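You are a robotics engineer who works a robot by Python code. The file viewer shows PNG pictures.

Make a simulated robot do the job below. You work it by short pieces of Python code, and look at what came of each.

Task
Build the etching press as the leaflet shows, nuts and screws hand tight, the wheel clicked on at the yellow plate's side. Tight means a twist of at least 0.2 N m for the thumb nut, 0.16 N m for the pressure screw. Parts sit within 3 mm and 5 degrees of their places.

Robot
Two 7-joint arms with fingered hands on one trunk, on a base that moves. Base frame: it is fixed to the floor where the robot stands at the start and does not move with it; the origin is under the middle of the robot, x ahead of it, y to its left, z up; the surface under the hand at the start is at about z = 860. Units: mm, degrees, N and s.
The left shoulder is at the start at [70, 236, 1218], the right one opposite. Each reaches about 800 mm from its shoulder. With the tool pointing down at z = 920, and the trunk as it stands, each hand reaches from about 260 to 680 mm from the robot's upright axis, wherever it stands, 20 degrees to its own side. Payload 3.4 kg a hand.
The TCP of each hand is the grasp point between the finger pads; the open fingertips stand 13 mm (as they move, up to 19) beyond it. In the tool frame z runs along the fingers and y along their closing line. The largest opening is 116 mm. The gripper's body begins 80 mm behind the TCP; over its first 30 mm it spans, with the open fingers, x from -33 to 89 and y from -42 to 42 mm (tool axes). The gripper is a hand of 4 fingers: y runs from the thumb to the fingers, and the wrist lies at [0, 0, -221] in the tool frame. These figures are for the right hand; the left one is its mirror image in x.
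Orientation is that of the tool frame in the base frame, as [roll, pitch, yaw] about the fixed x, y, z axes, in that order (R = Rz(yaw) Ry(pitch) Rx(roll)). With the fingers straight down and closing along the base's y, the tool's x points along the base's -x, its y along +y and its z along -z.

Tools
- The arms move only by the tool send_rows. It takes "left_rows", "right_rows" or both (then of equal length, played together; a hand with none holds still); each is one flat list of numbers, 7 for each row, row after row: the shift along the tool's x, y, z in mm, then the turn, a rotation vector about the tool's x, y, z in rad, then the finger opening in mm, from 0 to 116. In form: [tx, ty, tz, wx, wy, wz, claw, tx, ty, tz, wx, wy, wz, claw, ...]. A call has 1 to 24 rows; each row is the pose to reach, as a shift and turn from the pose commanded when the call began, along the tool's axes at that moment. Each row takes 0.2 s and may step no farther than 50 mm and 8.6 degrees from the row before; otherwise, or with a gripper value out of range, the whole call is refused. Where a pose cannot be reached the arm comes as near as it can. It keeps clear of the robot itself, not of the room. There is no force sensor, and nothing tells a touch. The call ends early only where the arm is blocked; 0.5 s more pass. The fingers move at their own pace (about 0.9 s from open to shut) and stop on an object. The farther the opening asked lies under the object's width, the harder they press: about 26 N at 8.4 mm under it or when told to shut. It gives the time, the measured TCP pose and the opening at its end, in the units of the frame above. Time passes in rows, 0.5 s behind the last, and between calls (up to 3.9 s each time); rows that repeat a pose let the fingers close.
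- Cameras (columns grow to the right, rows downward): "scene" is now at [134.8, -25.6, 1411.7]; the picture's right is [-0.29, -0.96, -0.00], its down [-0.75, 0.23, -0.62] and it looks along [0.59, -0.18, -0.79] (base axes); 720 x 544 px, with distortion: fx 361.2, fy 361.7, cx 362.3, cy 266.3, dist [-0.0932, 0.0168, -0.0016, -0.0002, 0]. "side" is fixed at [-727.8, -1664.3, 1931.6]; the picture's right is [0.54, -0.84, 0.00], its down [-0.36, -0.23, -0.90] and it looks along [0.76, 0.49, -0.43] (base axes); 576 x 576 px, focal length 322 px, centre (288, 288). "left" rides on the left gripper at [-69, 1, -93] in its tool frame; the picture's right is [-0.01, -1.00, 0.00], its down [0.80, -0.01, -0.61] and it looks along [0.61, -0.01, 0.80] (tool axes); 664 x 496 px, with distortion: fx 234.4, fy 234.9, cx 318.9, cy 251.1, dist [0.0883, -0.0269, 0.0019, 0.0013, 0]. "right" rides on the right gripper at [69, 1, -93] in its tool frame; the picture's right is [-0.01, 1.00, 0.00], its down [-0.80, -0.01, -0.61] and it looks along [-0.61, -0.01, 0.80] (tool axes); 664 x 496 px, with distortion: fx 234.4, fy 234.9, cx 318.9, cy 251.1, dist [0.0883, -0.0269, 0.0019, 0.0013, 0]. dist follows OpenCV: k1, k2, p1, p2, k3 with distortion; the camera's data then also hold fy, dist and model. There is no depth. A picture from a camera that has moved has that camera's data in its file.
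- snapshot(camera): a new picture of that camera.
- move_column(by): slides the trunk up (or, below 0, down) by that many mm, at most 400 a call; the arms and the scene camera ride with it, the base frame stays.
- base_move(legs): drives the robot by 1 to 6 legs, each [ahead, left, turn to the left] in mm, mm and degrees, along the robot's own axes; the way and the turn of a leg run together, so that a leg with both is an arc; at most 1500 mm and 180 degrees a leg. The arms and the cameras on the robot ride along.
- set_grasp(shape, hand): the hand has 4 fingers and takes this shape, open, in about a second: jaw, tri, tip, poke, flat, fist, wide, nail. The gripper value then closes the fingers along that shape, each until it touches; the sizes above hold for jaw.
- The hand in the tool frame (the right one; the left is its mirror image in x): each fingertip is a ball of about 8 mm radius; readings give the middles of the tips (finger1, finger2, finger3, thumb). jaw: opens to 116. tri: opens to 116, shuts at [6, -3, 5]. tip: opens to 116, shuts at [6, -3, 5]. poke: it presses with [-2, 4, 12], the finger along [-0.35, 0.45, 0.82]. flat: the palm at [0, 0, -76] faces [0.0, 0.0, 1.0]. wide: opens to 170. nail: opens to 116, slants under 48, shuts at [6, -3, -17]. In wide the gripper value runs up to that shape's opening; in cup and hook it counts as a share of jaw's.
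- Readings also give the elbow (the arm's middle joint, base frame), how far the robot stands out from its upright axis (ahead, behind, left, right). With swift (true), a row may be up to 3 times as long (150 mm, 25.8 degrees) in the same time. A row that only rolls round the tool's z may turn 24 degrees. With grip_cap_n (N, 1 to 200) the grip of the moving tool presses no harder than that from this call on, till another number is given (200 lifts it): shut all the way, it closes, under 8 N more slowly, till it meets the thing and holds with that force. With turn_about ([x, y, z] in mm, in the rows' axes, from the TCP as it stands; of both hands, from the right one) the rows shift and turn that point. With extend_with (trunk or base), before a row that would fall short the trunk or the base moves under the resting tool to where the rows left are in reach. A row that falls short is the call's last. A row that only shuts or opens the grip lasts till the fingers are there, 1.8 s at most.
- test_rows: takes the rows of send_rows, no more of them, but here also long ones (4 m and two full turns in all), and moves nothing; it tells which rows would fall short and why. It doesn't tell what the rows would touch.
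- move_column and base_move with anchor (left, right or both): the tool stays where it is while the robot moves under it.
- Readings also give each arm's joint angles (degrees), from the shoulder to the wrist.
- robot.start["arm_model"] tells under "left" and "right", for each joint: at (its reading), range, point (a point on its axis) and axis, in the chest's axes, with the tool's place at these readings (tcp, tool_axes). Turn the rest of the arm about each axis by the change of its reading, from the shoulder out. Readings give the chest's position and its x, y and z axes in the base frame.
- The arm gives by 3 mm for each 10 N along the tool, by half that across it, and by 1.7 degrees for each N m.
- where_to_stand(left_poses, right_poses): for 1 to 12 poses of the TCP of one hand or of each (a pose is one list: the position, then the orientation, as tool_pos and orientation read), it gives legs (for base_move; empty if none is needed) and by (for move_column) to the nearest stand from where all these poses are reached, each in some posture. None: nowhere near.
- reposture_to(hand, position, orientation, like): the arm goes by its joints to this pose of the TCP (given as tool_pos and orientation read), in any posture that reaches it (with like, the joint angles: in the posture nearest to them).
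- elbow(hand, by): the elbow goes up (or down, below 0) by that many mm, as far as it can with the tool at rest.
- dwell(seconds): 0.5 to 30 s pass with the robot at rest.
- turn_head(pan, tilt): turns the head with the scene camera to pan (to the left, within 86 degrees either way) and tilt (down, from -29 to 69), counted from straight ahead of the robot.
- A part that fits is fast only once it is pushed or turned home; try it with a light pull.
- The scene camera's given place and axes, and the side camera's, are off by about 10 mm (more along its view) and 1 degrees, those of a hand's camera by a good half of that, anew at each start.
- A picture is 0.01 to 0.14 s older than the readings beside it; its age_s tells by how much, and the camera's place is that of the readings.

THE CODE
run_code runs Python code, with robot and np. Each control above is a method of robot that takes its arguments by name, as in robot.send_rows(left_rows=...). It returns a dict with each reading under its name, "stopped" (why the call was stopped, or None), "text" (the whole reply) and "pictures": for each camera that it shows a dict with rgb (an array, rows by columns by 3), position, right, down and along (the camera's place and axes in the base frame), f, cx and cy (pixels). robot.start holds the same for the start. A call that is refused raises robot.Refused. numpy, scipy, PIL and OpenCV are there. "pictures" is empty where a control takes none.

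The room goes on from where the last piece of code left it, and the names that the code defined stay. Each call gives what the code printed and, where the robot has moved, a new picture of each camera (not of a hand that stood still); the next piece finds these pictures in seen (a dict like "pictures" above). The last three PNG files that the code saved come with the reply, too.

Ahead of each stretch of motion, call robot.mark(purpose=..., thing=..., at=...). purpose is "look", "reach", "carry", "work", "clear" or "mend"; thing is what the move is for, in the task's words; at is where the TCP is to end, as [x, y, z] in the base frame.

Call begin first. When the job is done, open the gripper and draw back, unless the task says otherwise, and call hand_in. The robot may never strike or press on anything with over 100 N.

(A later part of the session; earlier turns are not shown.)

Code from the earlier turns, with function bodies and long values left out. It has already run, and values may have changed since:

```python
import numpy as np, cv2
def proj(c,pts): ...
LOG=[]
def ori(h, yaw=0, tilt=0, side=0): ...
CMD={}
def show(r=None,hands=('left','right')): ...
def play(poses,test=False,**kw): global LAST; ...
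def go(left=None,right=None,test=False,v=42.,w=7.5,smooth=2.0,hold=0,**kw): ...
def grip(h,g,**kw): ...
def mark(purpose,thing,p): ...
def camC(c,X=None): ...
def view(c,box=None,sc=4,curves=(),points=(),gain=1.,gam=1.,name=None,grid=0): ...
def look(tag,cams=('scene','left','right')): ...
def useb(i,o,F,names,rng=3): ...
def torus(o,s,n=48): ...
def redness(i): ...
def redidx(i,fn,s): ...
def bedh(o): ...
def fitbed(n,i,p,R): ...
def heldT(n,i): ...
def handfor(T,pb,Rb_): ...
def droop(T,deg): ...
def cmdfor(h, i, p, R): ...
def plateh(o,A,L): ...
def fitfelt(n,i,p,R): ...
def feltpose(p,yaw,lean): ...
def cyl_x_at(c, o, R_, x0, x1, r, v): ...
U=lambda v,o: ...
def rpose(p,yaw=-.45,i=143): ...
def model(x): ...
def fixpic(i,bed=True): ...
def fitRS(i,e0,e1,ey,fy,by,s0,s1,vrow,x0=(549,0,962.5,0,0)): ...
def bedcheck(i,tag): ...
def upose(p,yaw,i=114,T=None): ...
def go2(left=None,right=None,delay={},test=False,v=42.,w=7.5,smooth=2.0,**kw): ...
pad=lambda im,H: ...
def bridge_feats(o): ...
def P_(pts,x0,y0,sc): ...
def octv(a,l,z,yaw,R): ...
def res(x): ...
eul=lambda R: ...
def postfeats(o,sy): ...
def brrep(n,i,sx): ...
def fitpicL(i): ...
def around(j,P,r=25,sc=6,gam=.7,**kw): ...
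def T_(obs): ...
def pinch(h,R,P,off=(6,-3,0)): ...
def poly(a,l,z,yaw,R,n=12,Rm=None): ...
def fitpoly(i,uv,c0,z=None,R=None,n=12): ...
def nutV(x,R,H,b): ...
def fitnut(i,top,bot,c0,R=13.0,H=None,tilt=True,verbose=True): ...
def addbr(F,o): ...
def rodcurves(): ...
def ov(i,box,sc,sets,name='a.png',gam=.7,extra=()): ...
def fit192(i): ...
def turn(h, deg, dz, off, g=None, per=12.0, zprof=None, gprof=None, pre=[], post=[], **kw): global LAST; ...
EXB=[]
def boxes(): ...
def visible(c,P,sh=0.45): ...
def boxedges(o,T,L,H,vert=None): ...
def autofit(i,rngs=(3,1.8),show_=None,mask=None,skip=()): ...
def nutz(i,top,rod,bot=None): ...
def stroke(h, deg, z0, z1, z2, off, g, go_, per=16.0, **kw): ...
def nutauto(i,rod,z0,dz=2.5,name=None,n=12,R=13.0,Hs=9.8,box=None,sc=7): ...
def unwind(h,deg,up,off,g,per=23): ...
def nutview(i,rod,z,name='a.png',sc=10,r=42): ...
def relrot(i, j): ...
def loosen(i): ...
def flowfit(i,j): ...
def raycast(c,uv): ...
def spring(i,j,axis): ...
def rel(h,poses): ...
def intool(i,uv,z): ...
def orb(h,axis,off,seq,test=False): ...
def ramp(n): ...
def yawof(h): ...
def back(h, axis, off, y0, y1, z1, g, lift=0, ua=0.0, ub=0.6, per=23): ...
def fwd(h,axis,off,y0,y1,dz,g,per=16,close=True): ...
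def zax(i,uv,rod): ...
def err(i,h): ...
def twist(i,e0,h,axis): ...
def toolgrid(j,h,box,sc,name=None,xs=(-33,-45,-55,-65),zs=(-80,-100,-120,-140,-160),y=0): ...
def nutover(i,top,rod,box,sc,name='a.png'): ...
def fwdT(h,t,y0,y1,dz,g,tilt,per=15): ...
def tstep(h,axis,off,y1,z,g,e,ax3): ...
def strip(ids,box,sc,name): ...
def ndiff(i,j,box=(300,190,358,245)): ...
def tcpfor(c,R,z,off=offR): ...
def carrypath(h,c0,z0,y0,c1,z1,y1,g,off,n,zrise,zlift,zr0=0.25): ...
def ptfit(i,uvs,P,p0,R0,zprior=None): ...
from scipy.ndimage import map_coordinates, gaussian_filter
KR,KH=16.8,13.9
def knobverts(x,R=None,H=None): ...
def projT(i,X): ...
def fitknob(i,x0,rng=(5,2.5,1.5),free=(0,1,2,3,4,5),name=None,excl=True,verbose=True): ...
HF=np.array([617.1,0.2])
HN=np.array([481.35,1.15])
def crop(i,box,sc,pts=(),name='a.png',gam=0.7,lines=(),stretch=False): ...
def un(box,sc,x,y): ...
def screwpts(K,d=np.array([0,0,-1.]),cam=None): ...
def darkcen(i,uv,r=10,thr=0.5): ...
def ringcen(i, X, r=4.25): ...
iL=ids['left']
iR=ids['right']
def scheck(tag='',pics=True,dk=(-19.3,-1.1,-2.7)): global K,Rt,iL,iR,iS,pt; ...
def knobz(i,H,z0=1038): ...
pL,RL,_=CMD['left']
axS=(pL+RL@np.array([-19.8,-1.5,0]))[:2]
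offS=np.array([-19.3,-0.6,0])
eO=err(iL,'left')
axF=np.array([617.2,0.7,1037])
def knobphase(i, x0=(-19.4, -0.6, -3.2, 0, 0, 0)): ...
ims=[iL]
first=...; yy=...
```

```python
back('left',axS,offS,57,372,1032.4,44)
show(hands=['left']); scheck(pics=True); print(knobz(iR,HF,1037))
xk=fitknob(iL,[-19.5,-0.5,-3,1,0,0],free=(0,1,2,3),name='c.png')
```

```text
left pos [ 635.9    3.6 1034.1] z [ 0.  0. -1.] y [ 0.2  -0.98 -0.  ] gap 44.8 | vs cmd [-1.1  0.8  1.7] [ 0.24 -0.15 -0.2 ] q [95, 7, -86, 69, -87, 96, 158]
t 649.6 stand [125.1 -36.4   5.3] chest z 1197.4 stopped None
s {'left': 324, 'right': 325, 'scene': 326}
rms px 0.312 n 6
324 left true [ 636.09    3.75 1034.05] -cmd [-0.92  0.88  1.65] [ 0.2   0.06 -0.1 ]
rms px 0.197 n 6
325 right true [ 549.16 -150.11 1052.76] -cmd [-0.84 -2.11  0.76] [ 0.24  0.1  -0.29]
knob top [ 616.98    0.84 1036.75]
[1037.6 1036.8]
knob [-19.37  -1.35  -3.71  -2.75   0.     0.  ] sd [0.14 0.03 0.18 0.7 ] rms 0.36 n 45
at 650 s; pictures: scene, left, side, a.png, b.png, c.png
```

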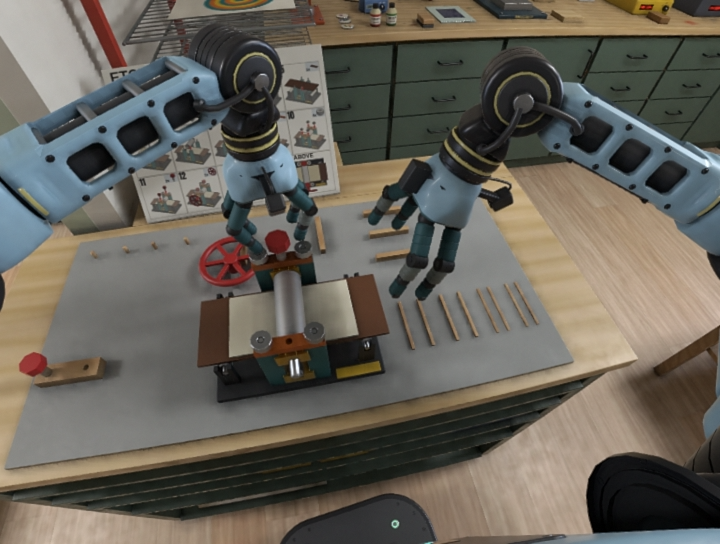

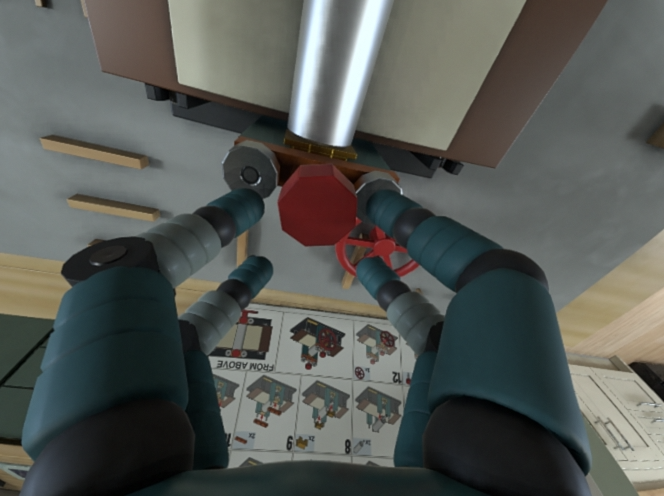

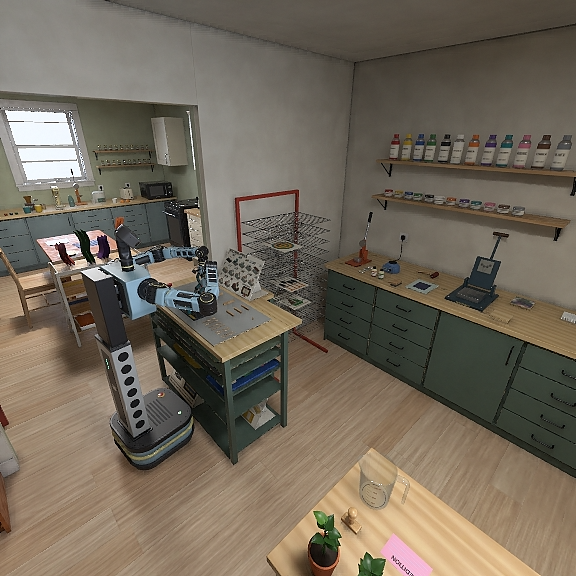

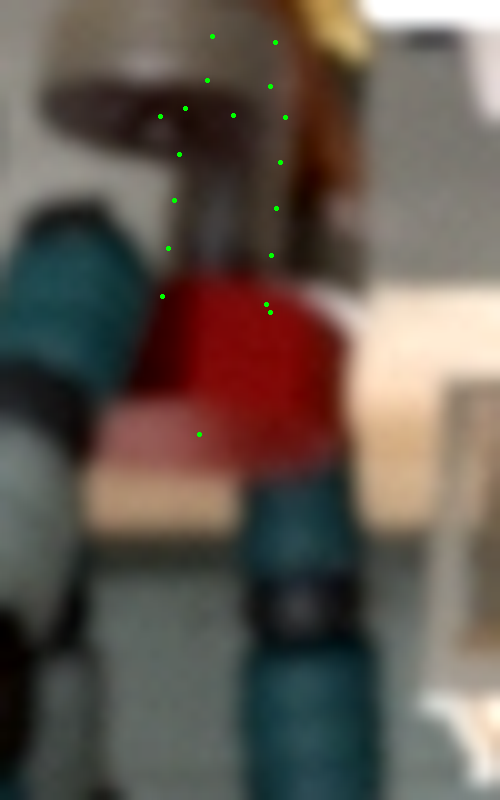

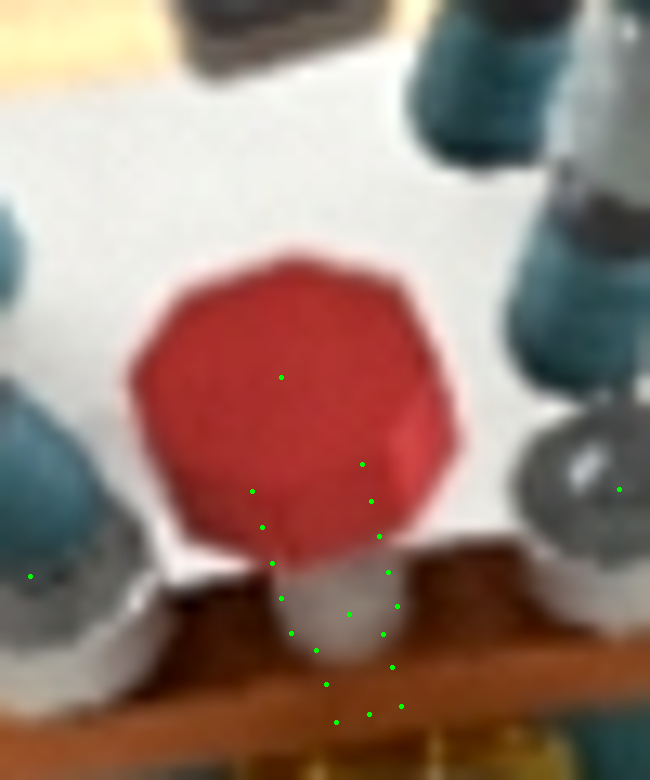

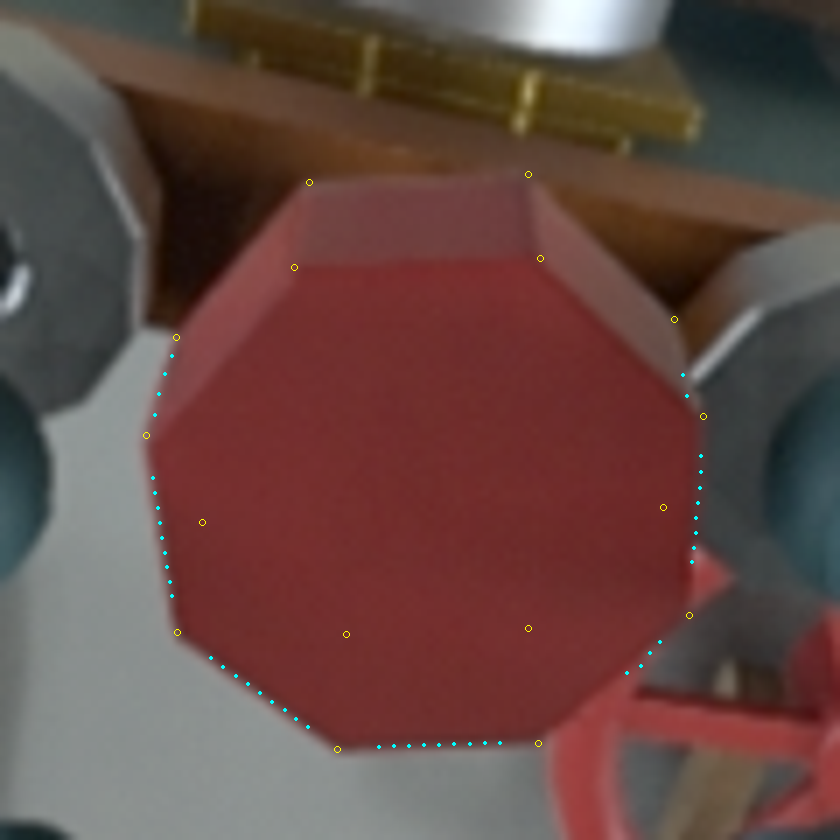

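```python
pL,RL,_=CMD['left']
axS=(pL+RL@np.array([-19.2,-1.2,0]))[:2]; print(axS)
eO=err(iL,'left')
ims=[iL]; yy=372; first=True
def seg(y1,dz,g,axis3):
    global yy,first
    fwd('left',axS,offS,yy,y1,dz,g,close=first); first=False; yy=y1
    i=look('s',['left'])['left']; ims.append(i); loosen(i); autofit(i); show(hands=['left'])
    xk=knobphase(i); tw=twist(i,eO,'left',axis3); print('yaw',yy,'knob',np.round(xk,2),'twist',np.round(tw[0],2),np.round(tw[1],2),np.round(tw[2],1))
    return xk,tw
for y1 in (262,182):
    xk,tw=seg(y1,0.35,20,axF)
    if abs(xk[3])>5 or tw[1]>0.25: break
strip(ims,(265,150,370,255),4,'c.png')
```

```text
[617.97   0.05]
s {'left': 327}
Traceback (most recent call last):
  File "code342", line 8, in seg
    i=look('s',['left'])['left']; ims.append(i); loosen(i); autofit(i); show(hands=['left'])
                                                            ~~~~~~~^^^
  File "code244", line 48, in autofit
    P=f(PAR,c); uv=proj(c,P); ok=(uv[:,0]>25)&(uv[:,0]<W_-25)&(uv[:,1]>8)&(uv[:,1]<H_-8)
  File "code342", line 7, in seg
    fwd('left',axS,offS,yy,y1,dz,g,close=first); first=False; yy=y1
    ~~~^^^^^^^^^^^^^^^^^^^^^^^^^^^^^^^^^^^^^^^^
  File "code270", line 19, in fwd
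    p,R,_=CMD[h]; z0=p[2]; n=int(np.ceil((y0-y1)/per))+1; poses=[(p,R,g)] if close else []
                             ~~~^^^^^^^^^^^^^^^^^^^^^^
TypeError: only length-1 arrays can be converted to Python scalars
at 652 s; pictures: scene, left, side
```

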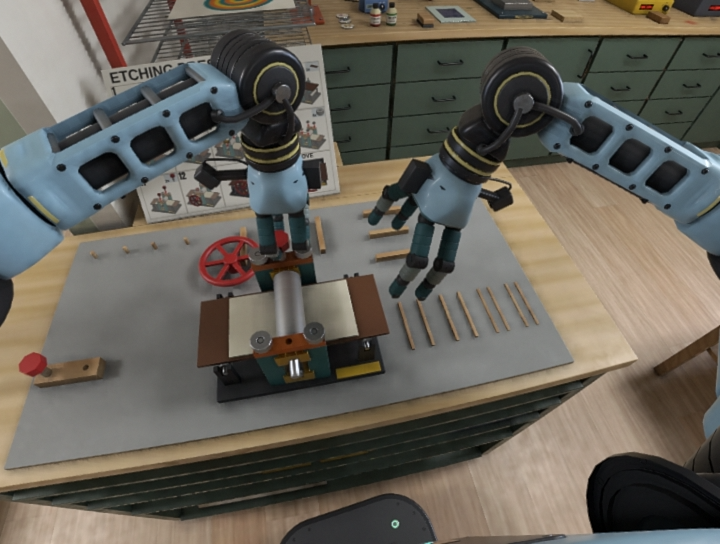

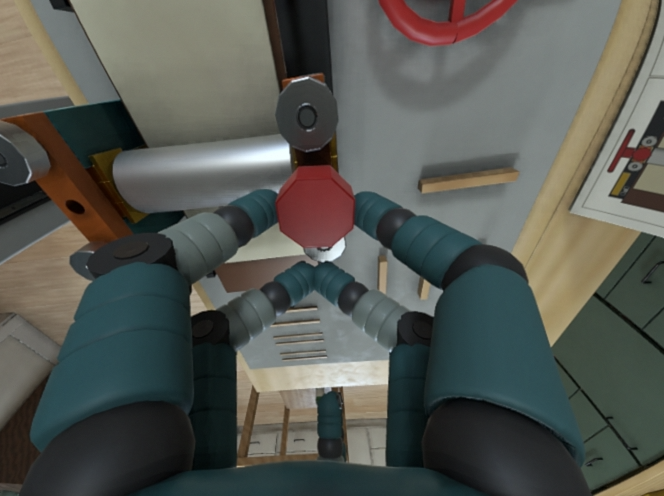

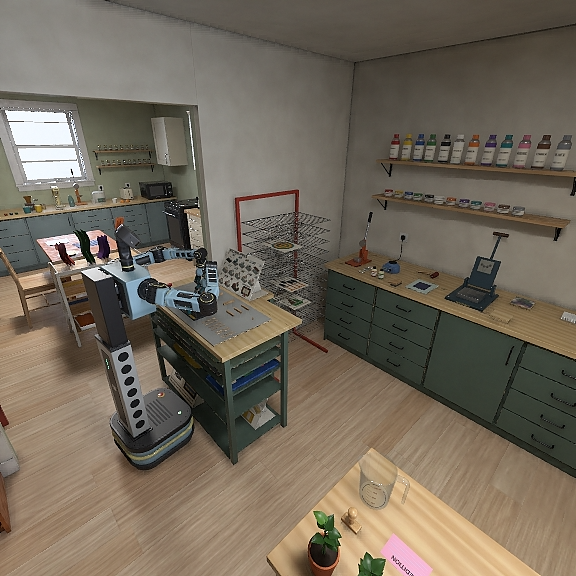

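```python
import linecache
kseg=seg
SRC={k:''.join(v[2]) for k,v in linecache.cache.items() if k.startswith('code') and len(v)>2}
print(len(SRC))
import re
def findsrc(name):
    out=[]
    for k,s in SRC.items():
        for m in re.finditer(r'^(def %s\(.*\n(?:[ \t]+.*\n)*|%s *= *lambda.*\n)'%(name,name),s+'\n',re.M): out.append((k,m.group(0)))
    return out
for n in ('seg','crop','strip','un','ref','ptfit','tstep','darkcen','projT','scheck','tcpfor','screwpts','ndiff','knobz','ringcen'):
    r=findsrc(n); print(n,[k for k,_ in r])
for k,s in findsrc('seg'): print(k,s)
```

```text
344
seg ['code16', 'code342']
crop ['code1', 'code190', 'code329']
strip ['code292']
un ['code329']
ref []
ptfit ['code310']
tstep ['code292']
darkcen ['code331']
projT ['code324']
scheck ['code333']
tcpfor ['code303']
screwpts ['code329']
ndiff ['code293']
knobz ['code339']
ringcen ['code331']
code16 def seg(p,q,n=12,m=0.08): return p+np.linspace(m,1-m,n)[:,None]*(q-p)

code342 def seg(y1,dz,g,axis3):
    global yy,first
    fwd('left',axS,offS,yy,y1,dz,g,close=first); first=False; yy=y1
    i=look('s',['left'])['left']; ims.append(i); loosen(i); autofit(i); show(hands=['left'])
    xk=knobphase(i); tw=twist(i,eO,'left',axis3); print('yaw',yy,'knob',np.round(xk,2),'twist',np.round(tw[0],2),np.round(tw[1],2),np.round(tw[2],1))
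    return xk,tw
at 652 s; pictures: none, as the robot has not moved
```

```python
exec(findsrc('seg')[0][1])
for k,s in findsrc('crop')[:2]: print(k,s)
import types
mine={'crop','strip','un','ref','t','K','P','z','i','j','first','path','poses','pt','Rt','T','uv','c','r','s','f','e0','e1','Rr','NB','RB','RO','RL','HF','HN','Rot','KR','KH','SRC','re','zs','ys','us','h','out','n','k','p','R','R0','R1','R_','p0','p1','pL','pg','pB','pG','pO','pH','cB','cL','cR','cS','tw','xk'}
for n,o in list(globals().items()):
    if isinstance(o,types.FunctionType) and o.__code__.co_filename.startswith('code') and int(o.__code__.co_filename[4:])<287:
        def names(co):
            S=set(x.argval for x in __import__('dis').get_instructions(co) if x.opname=='LOAD_GLOBAL')
            for cc in co.co_consts:
                if isinstance(cc,types.CodeType): S|=names(cc)
            return S
        u=names(o.__code__)&mine
        if u: print(n,o.__code__.co_filename,u)
i=ims[-1]; loosen(i); autofit(i); show(hands=['left']); print(yy,first,knobphase(i),twist(i,eO,'left',axF))
```

```text
code1 def crop(img,x0,y0,x1,y1,s,name):
    c=img[y0:y1,x0:x1]
    c=cv2.resize(c,None,fx=s,fy=s,interpolation=cv2.INTER_CUBIC)
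    Image.fromarray(c).save(name)

code190 def crop(i,box,sc=8,gam=.7): return view(i,box,sc,gam=gam)

poseW code4 {'Rot'}
fk code5 {'Rot'}
Rz code5 {'Rot'}
Ry code5 {'Rot'}
Rx code5 {'Rot'}
ik code5 {'Rot'}
show code6 {'Rot'}
plan code8 {'Rot'}
rel code264 {'Rot'}
resync code21 {'Rot'}
carrypose code27 {'Rot'}
eul code205 {'Rot'}
model code160 {'c'}
droop code139 {'Rot'}
feltpose code151 {'T'}
nutV code232 {'Rot'}
turn code240 {'Rot'}
autofit code244 {'Rot'}
relrot code254 {'Rot'}
spring code255 {'Rot'}
err code276 {'Rot'}
rms px 0.847 n 6
327 left true [ 614.74  -17.69 1033.44] -cmd [0.05 1.29 1.39] [ 0.16  0.26 -0.18]
left pos [ 615.3  -18.1 1032.9] z [ 0.    0.01 -1.  ] y [-0.99  0.14 -0.  ] gap 26.3 | vs cmd [0.6 0.9 0.8] [ 0.28 -0.14 -0.1 ] q [94, 7, -85, 74, -88, 96, 54]
t 652.4 stand [125.1 -36.4   5.3] chest z 1197.4 stopped None
262 False [-18.24  -0.45  -3.2   -1.08   0.     0.  ] (np.float64(0.06608105567568745), np.float64(-0.04536381204451672), array([6.4, 2.7]))
at 652 s; pictures: none, as the robot has not moved
```

```python
for y1 in (177,150,125,100):
    xk,tw=kseg(y1,0.25 if y1==177 else 0.08,20,axF)
    if abs(xk[3])>5 or tw[1]>0.22: break
strip(ims[-4:],(265,150,370,255),4,'c.png')
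```

```text
s {'left': 328}
rms px 0.64 n 6
328 left true [ 602.55    2.51 1032.52] -cmd [3.81 0.85 0.72] [ 0.18 -0.02  0.64]
left pos [ 601.8    2.3 1034.4] z [ 0.01  0.   -1.  ] y [0.04 1.   0.  ] gap 25.8 | vs cmd [3.1 0.6 2.6] [ 0.18 -0.41  0.6 ] q [94, 12, -84, 82, -88, 97, -28]
t 654.5 stand [125.1 -36.4   5.2] chest z 1197.4 stopped None
yaw 177 knob [-14.11  -1.28  -3.2   -1.57   0.     0.  ] twist 0.38 0.43 [31.5 -0.2]
at 654 s; pictures: scene, left, side, c.png
```

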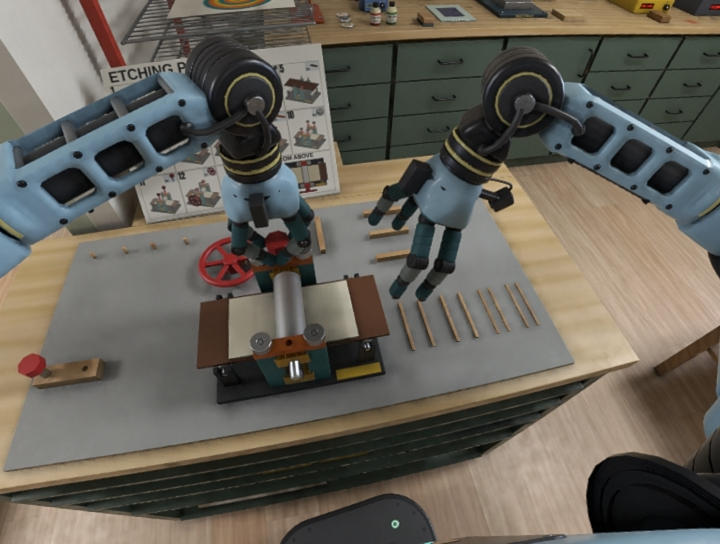

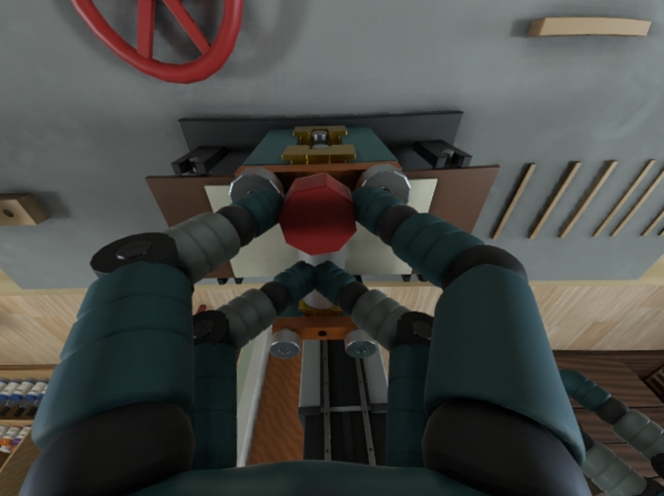

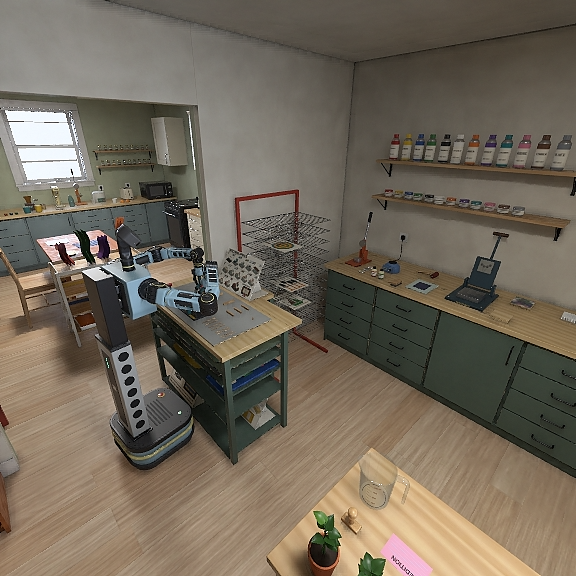

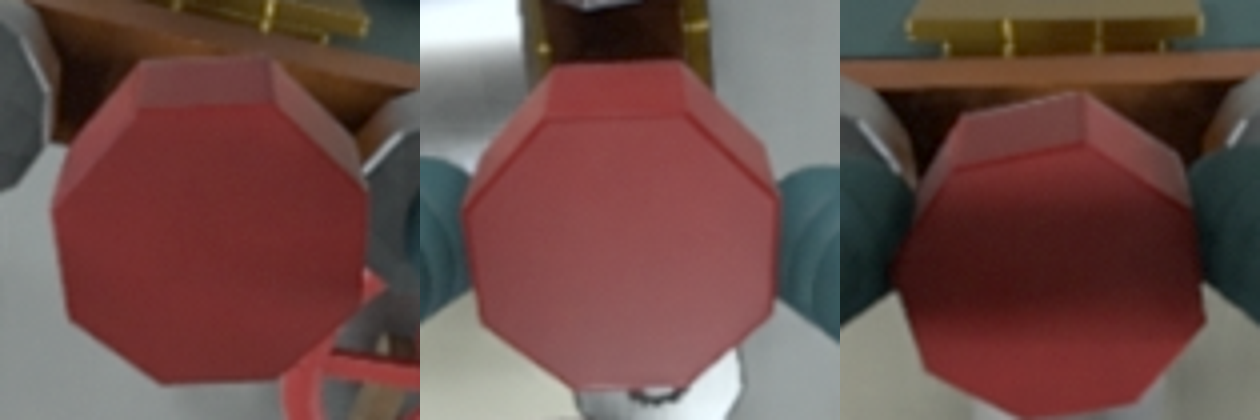

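```python
i=ims[-1]
mark('clear','pressure screw',CMD['left'][0])
grip('left',46)
show(hands=['left']); scheck(pics=False); print(knobz(iR,HF,1037))
spring(i,iL,axF); print(twist(i,err(iL,'left'),'left',axF))
xk=fitknob(iL,[-19.5,-0.5,-3.5,-14,0,0],free=(0,1,2,3),name='c.png')
view(LOG[iL],(200,100,440,200),5,name='a.png',gam=0.7)
```

```text
left pos [ 596.8    2.6 1032.9] z [ 0.01  0.   -1.  ] y [0.05 1.   0.  ] gap 46.6 | vs cmd [-1.9  0.9  1.1] [ 0.08 -0.3   0.2 ] q [93, 12, -84, 82, -88, 97, -28]
t 655.7 stand [125.  -36.4   5.3] chest z 1197.9 stopped None
s {'left': 329, 'right': 330, 'scene': 331}
rms px 0.704 n 6
329 left true [ 597.83    2.97 1033.12] -cmd [-0.91  1.31  1.32] [0.24 0.15 0.3 ]
rms px 0.243 n 6
330 right true [ 549.04 -149.69 1052.41] -cmd [-0.96 -1.69  0.41] [ 0.24  0.11 -0.28]
knob top [ 617.06    0.95 1035.76]
[1033.  1036.2]
spring back [-4.7   0.59  0.21  0.02  0.29 -0.46] sd [0.04 0.04 0.05 0.01 0.01 0.01] n 62 | F [31.3 -3.9 -0.7] Mz at TCP 0.270, twist about the axis 0.271
(np.float64(0.18931667318001094), np.float64(0.2014897597638513), array([31.5, -3.1]))
knob [-18.82  -1.59  -2.08 -12.89   0.     0.  ] sd [0.31 0.07 0.42 1.28] rms 0.69 n 53
a.png pic 329 x0,y0,sc 200 100 5
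at 656 s; pictures: scene, left, side, c.png, a.png
```

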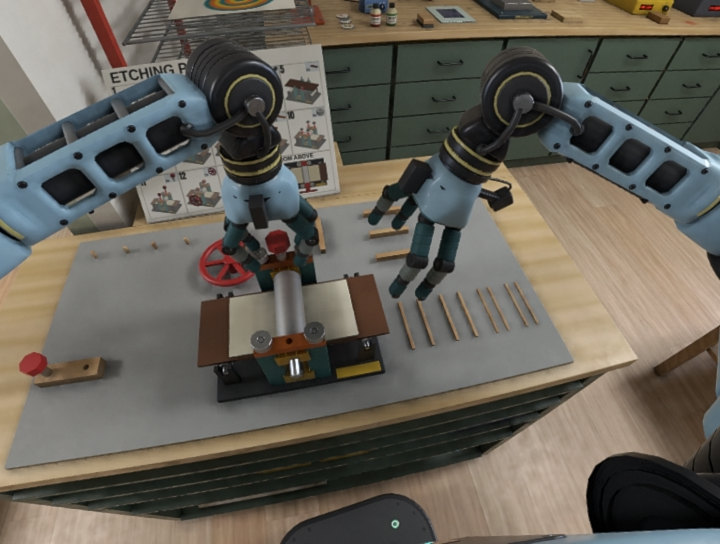

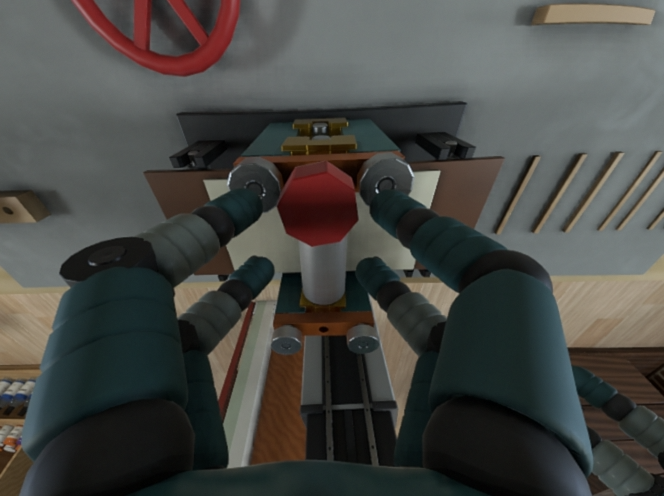

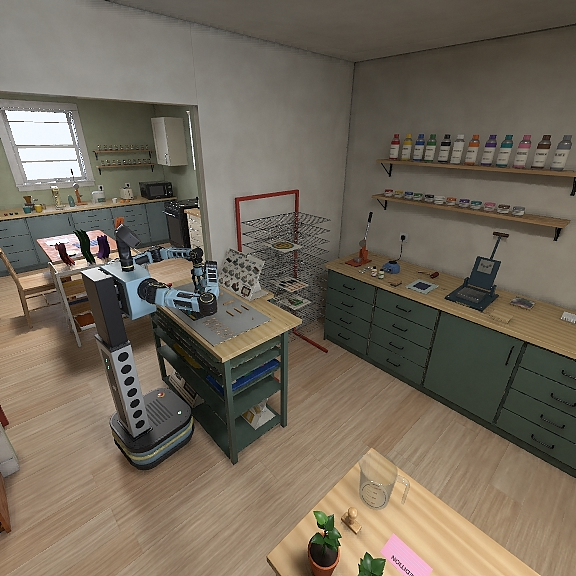

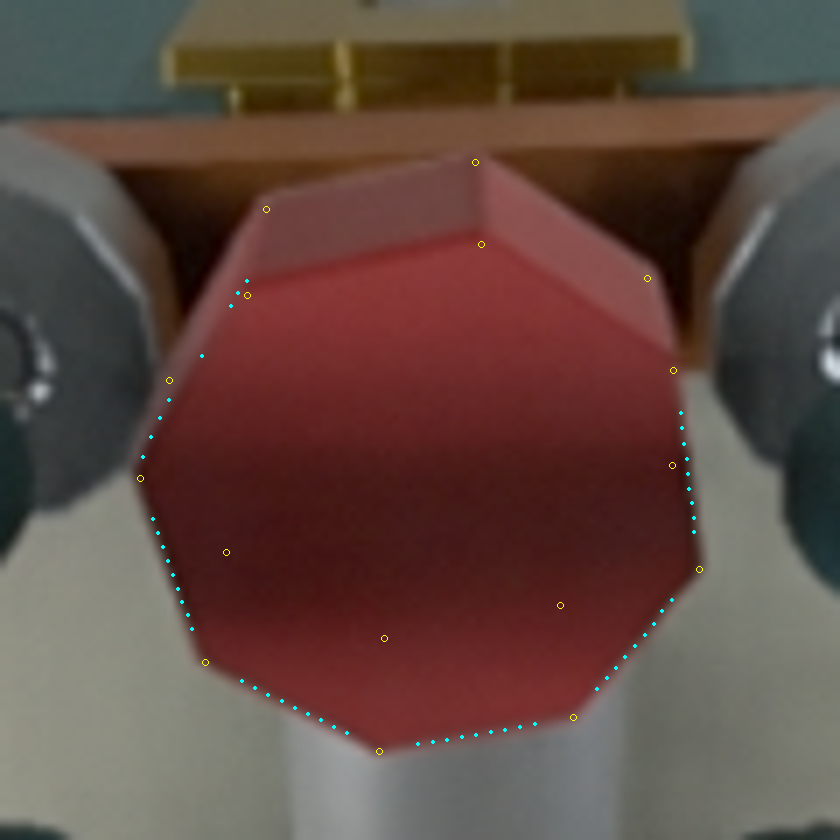

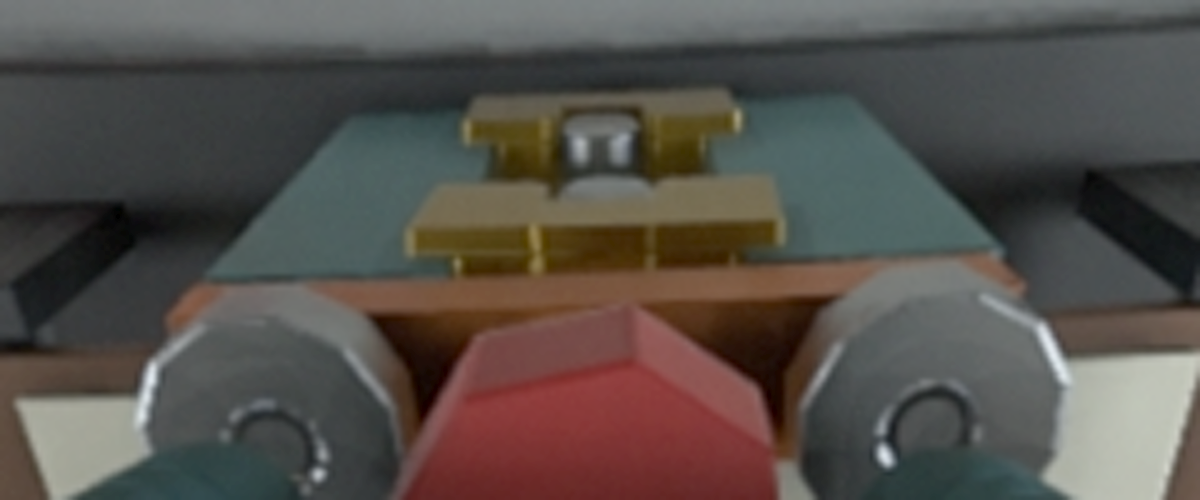

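```python
pL,RL,_=CMD['left']; z=pL[2]+0.3
axS=(pL+RL@np.array([-19.4,-1.3,0]))[:2]; print(axS)
mark('work','pressure screw',tcpfor(axS,ori('left',138),z,offS))
orb('left',axS,offS,[(170,z,46),(158,z,46),(149,z,44),(146,z,42)])
j=look('s',['left'])['left']; loosen(j); autofit(j); eO=err(j,'left')
xk=fitknob(j,[-19.5,-0.8,-3.2,1,0,0],free=(0,1,3),name='a.png')
```

```text
[618.04  -0.65]
s {'left': 332}
rms px 0.42 n 6
332 left true [ 601.53   12.95 1032.63] -cmd [-0.85  2.31  0.53] [0.19 0.04 0.42]
knob [-19.52  -0.94  -3.2    0.41   0.     0.  ] sd [0.04 0.02 0.5 ] rms 0.26 n 55
at 657 s; pictures: scene, left, side, a.png
```

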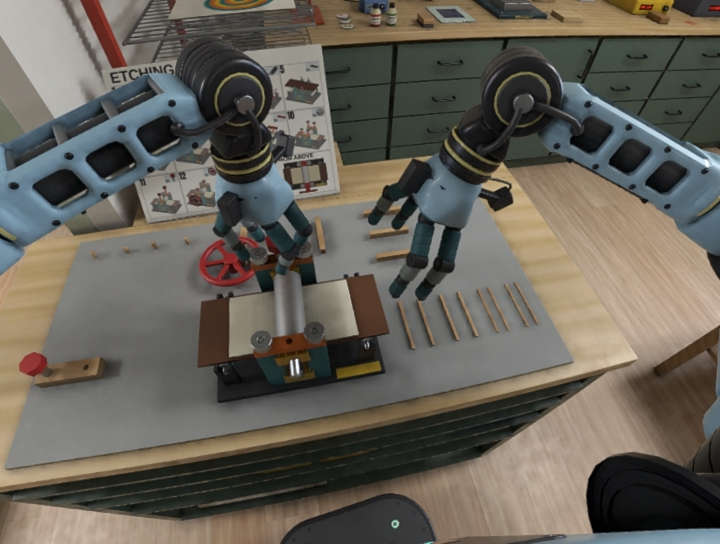

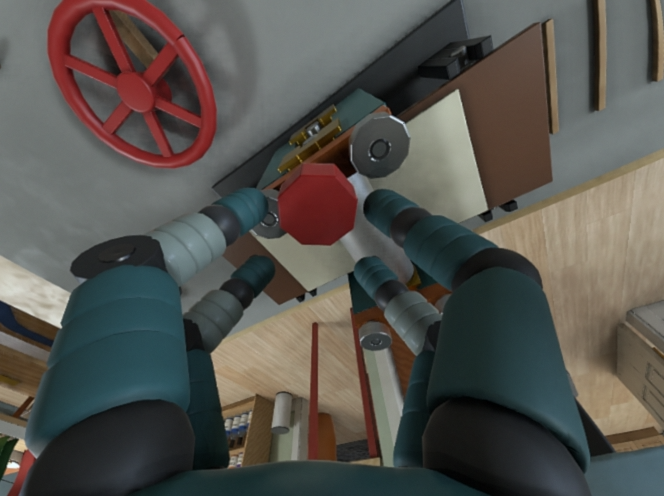

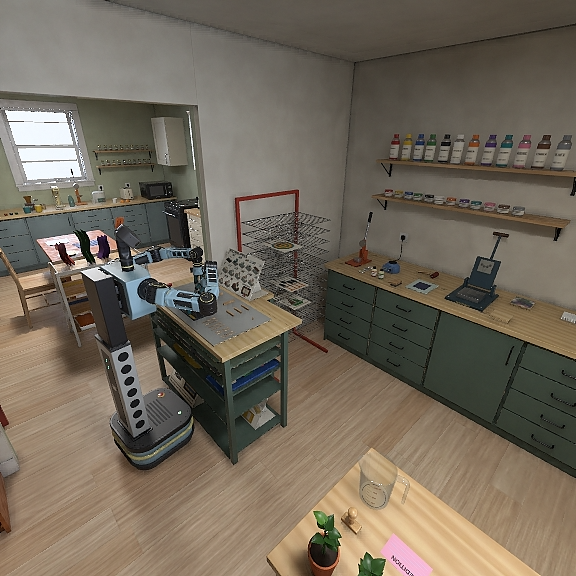

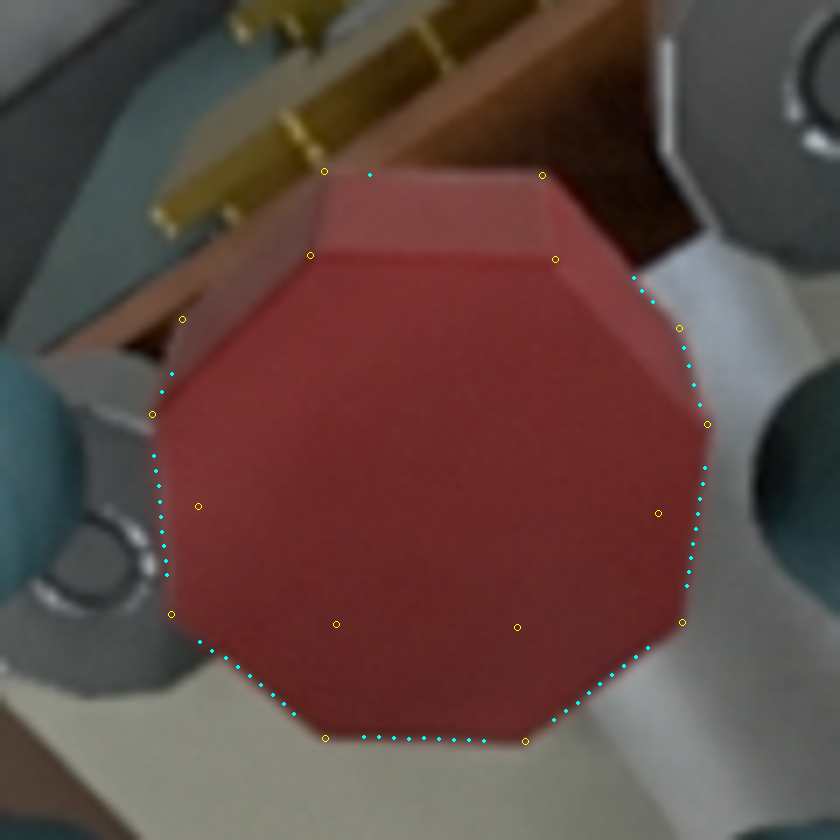

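```python
orb('left',axS,offS,[(146,z,32),(146,z,20),(146,z,18),(146,z,18),(146,z,18),(143,z,18),(140,z,18)])
yy=140; ims=[j]
def tw_(axis3):
    i=look('s',['left'])['left']; ims.append(i); loosen(i); autofit(i); show(hands=['left'])
    xk=fitknob(i,[-19.5,-0.8,-3.2,-3,0,0],free=(0,1,3),verbose=False); tw=twist(i,eO,'left',axis3); print('yaw',yy,'knob',np.round(xk,2),'twist',np.round(tw[0],2),np.round(tw[1],2),np.round(tw[2],1))
    return xk,tw
xk,tw=tw_(axF)
for k in range(2):
    if min(tw[0],tw[1])>0.24 or xk[3]<-5: break
    yy-=6; orb('left',axS,offS,[(yy,z,18)]); xk,tw=tw_(axF)
strip(ims,(265,150,370,255),4,'c.png')
```

```text
s {'left': 333}
rms px 0.368 n 6
333 left true [ 601.71   14.05 1031.18] -cmd [-1.92  1.84 -0.92] [0.14 0.17 0.8 ]
left pos [ 601.5   13.6 1032.6] z [-0.  0. -1.] y [0.63 0.77 0.  ] gap 26.6 | vs cmd [-2.2  1.4  0.5] [0.2  0.09 0.7 ] q [93, 14, -84, 82, -88, 98, -66]
t 659.6 stand [125.1 -36.4   5.3] chest z 1197.9 stopped None
yaw 140 knob [-19.86  -0.19  -3.2   -4.92   0.     0.  ] twist 0.36 0.22 [-7.2 -3.2]
s {'left': 334}
rms px 0.323 n 6
334 left true [ 603.73   15.32 1032.11] -cmd [-1.34  1.67  0.01] [0.26 0.11 0.97]
left pos [ 603.7   15.8 1034. ] z [ 0.    0.01 -1.  ] y [0.71 0.7  0.01] gap 26.6 | vs cmd [-1.4  2.2  1.9] [ 0.35 -0.07  0.7 ] q [93, 14, -84, 82, -88, 98, -73]
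t 660.3 stand [125.  -36.4   5.3] chest z 1197.9 stopped None
yaw 134 knob [-19.26  -0.42  -3.2  -10.65   0.     0.  ] twist 0.43 0.32 [-3.3 -4.3]
at 660 s; pictures: scene, left, side, c.png
```

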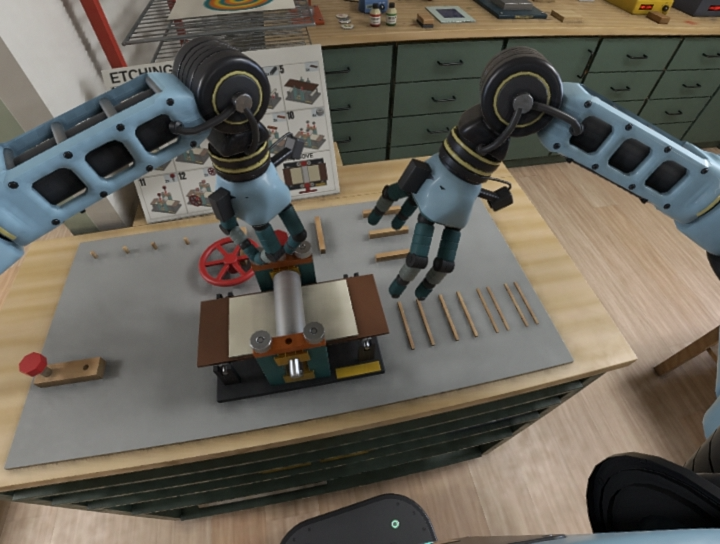

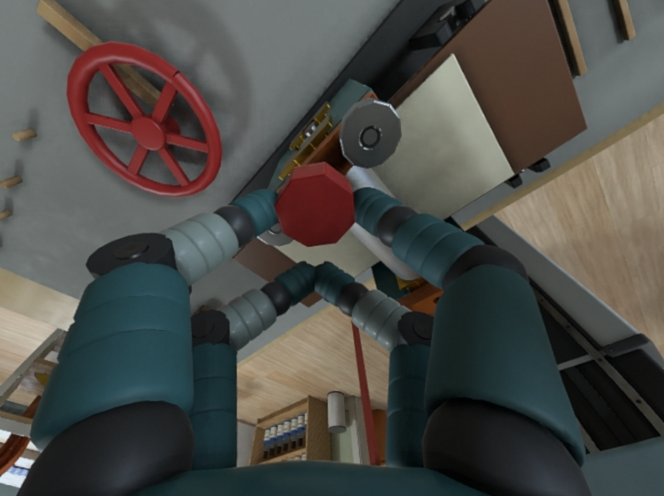

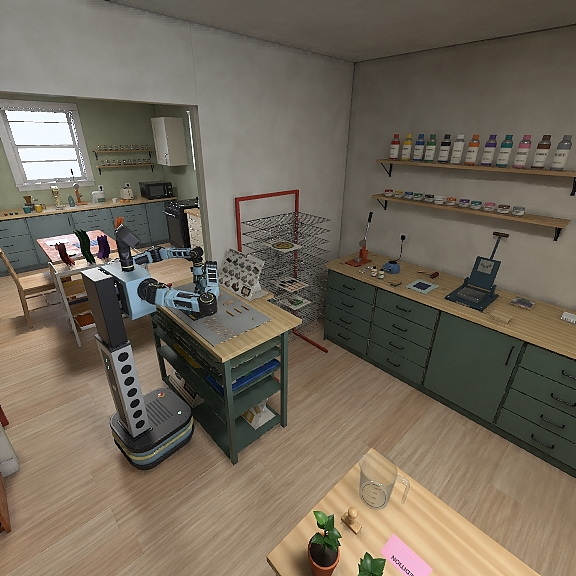

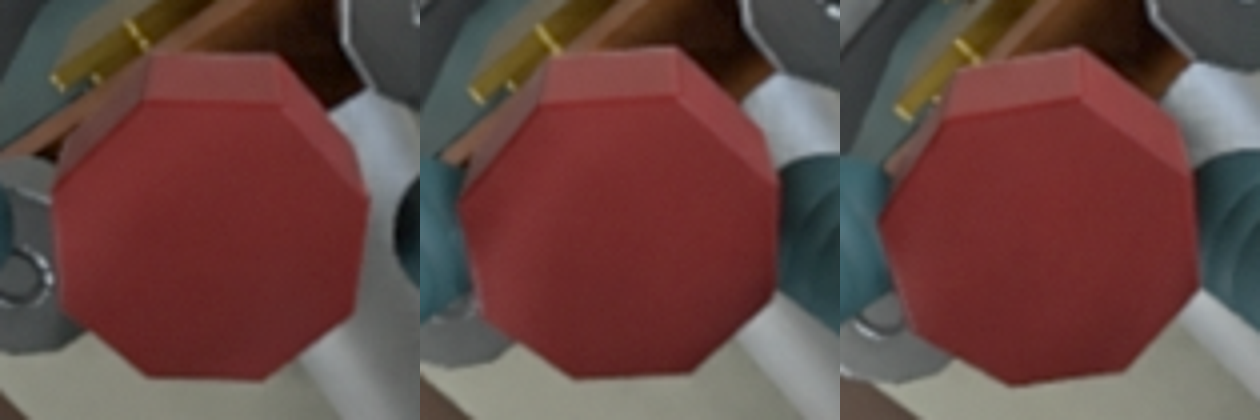

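```python
EXB.append(((617.2,0.7,1029.5),(16.5,16.5,7.2))); EXB.append(((617.2,0.7,1010),(6,6,13)))
pL,RL,_=CMD['left']
mark('clear','pressure screw',pL+[0,0,30])
grip('left',44)
R2=ori('left',292.5)
pS2=tcpfor(np.array([551.9,389.6]),R2,946,offS); print(pS2)
mark('reach','pressure screw',pS2-[0,0,22])
path=[(pL+[0,0,30],RL,44,25),(np.array([585,150,1065.]),ori('left',190),44),(np.array([562,330,1005.]),ori('left',272),44),(pS2+[0,0,22],R2,44,25),(pS2,R2,44,14)]
go(left=path,test=True,w=15,swift=True)
go(left=path,w=15,swift=True)
show(hands=['left'])
iL=look('s',['left'])['left']
xk=fitknob(iL,[-19,-0.5,20,0,0,0],free=(0,1,2,3),name='a.png',rng=(8,4,2,1.5))
```

```text
[558.73 371.54 946.  ]
every row is in reach
left fingertips at the last pose, as now bent (base frame): [[599.0, 241.0, 943.0], [608.0, 204.0, 943.0], [661.0, 212.0, 944.0], [659.0, 250.0, 943.0]]
left pos [557.  371.8 947.8] z [-0.  0. -1.] y [-0.93 -0.38  0.  ] gap 44.8 | vs cmd [-1.7  0.3  1.8] [ 0.15  0.17 -0.2 ] q [84, 70, -87, 99, -93, 88, 46]
t 666.1 stand [125.1 -36.4   5.3] chest z 1195.9 stopped None
s {'left': 335}
knob [-18.76  -0.91  20.4   -0.44   0.     0.  ] sd [0.09 0.04 0.2  0.69] rms 0.36 n 70
at 666 s; pictures: scene, left, side, a.png
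```

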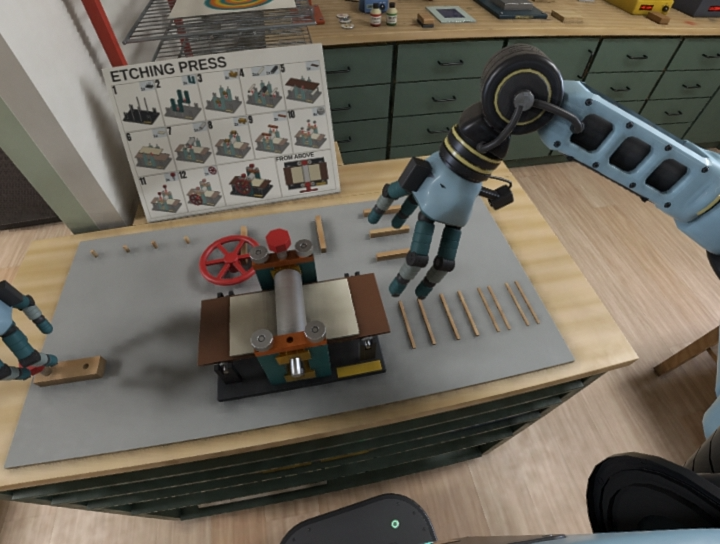

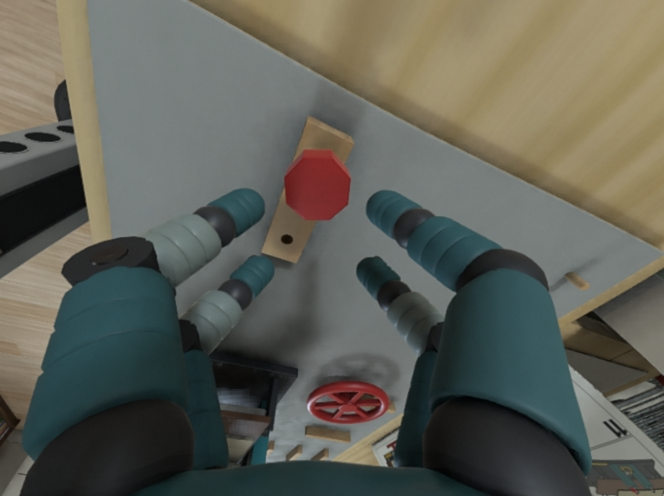

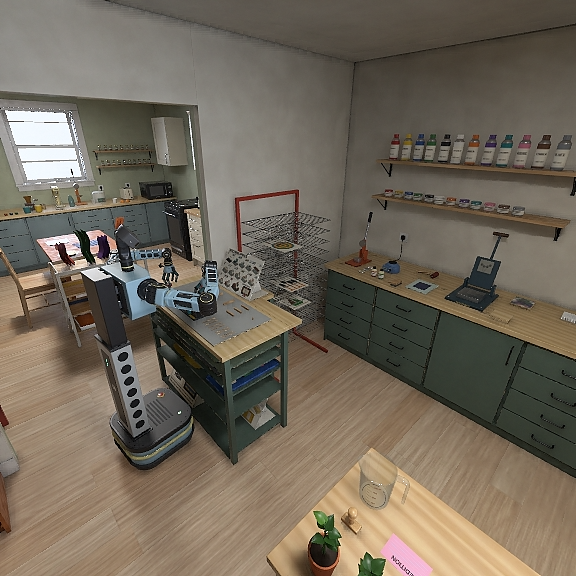

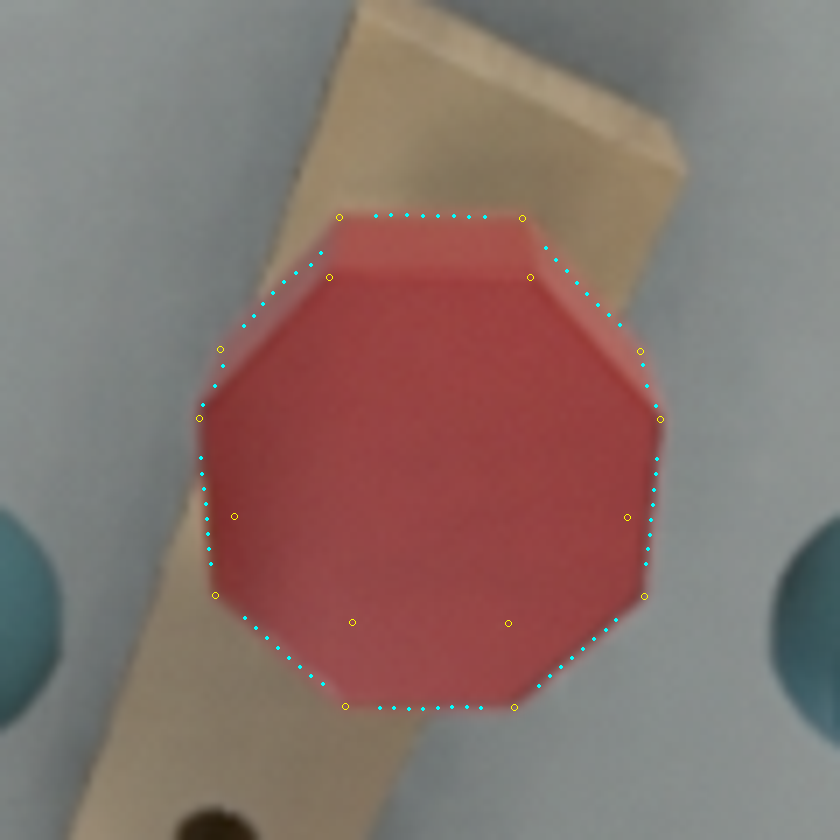

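```python
pL,RL,_=CMD['left']
pg=pL+RL@np.array([0,-0.3,22.6])
play({'left':[(pg+[0,0,d],RL,g) for d,g in ((15,44),(7,44),(2,42),(0,40),(0,34),(0,26),(0,20),(0,20),(0,20))]})
show(hands=['left'])
iL=look('s',['left'])['left']
xk=fitknob(iL,[-19.5,-0.8,-3,0,0,0],free=(0,1,2,3),name='a.png')
R1=ori('left',349)
pH=tcpfor(HN+[1.2,-1.7],R1,1053,np.array([xk[0]+0.3,xk[1],0]))
path=[(pg+[0,0,12],RL,20,6),(pg+[0,0,45],RL,20,18),(np.array([535,240,1055.]),ori('left',315),20),(np.array([505,60,1088.]),ori('left',343),20),(pH+[0,0,28],R1,20,25),(pH,R1,20,10)]
go(left=path,test=True,w=8.4)
```

```text
left pos [558.6 372.9 925.3] z [-0.  0. -1.] y [-0.93 -0.38 -0.  ] gap 27.3 | vs cmd [-0.4  1.3  1.9] [ 0.18  0.08 -0.1 ] q [82, 70, -88, 98, -94, 84, 45]
t 668.7 stand [125.1 -36.4   5.3] chest z 1195.9 stopped None
s {'left': 336}
knob [-18.94  -0.07  -2.86   2.24   0.     0.  ] sd [0.06 0.04 0.12 0.54] rms 0.31 n 60
every row is in reach
left fingertips at the last pose, as now bent (base frame): [[458.0, -136.0, 1050.0], [499.0, -136.0, 1056.0], [504.0, -127.0, 1056.0], [477.0, -96.0, 1051.0]]
at 669 s; pictures: scene, left, side, a.png
```

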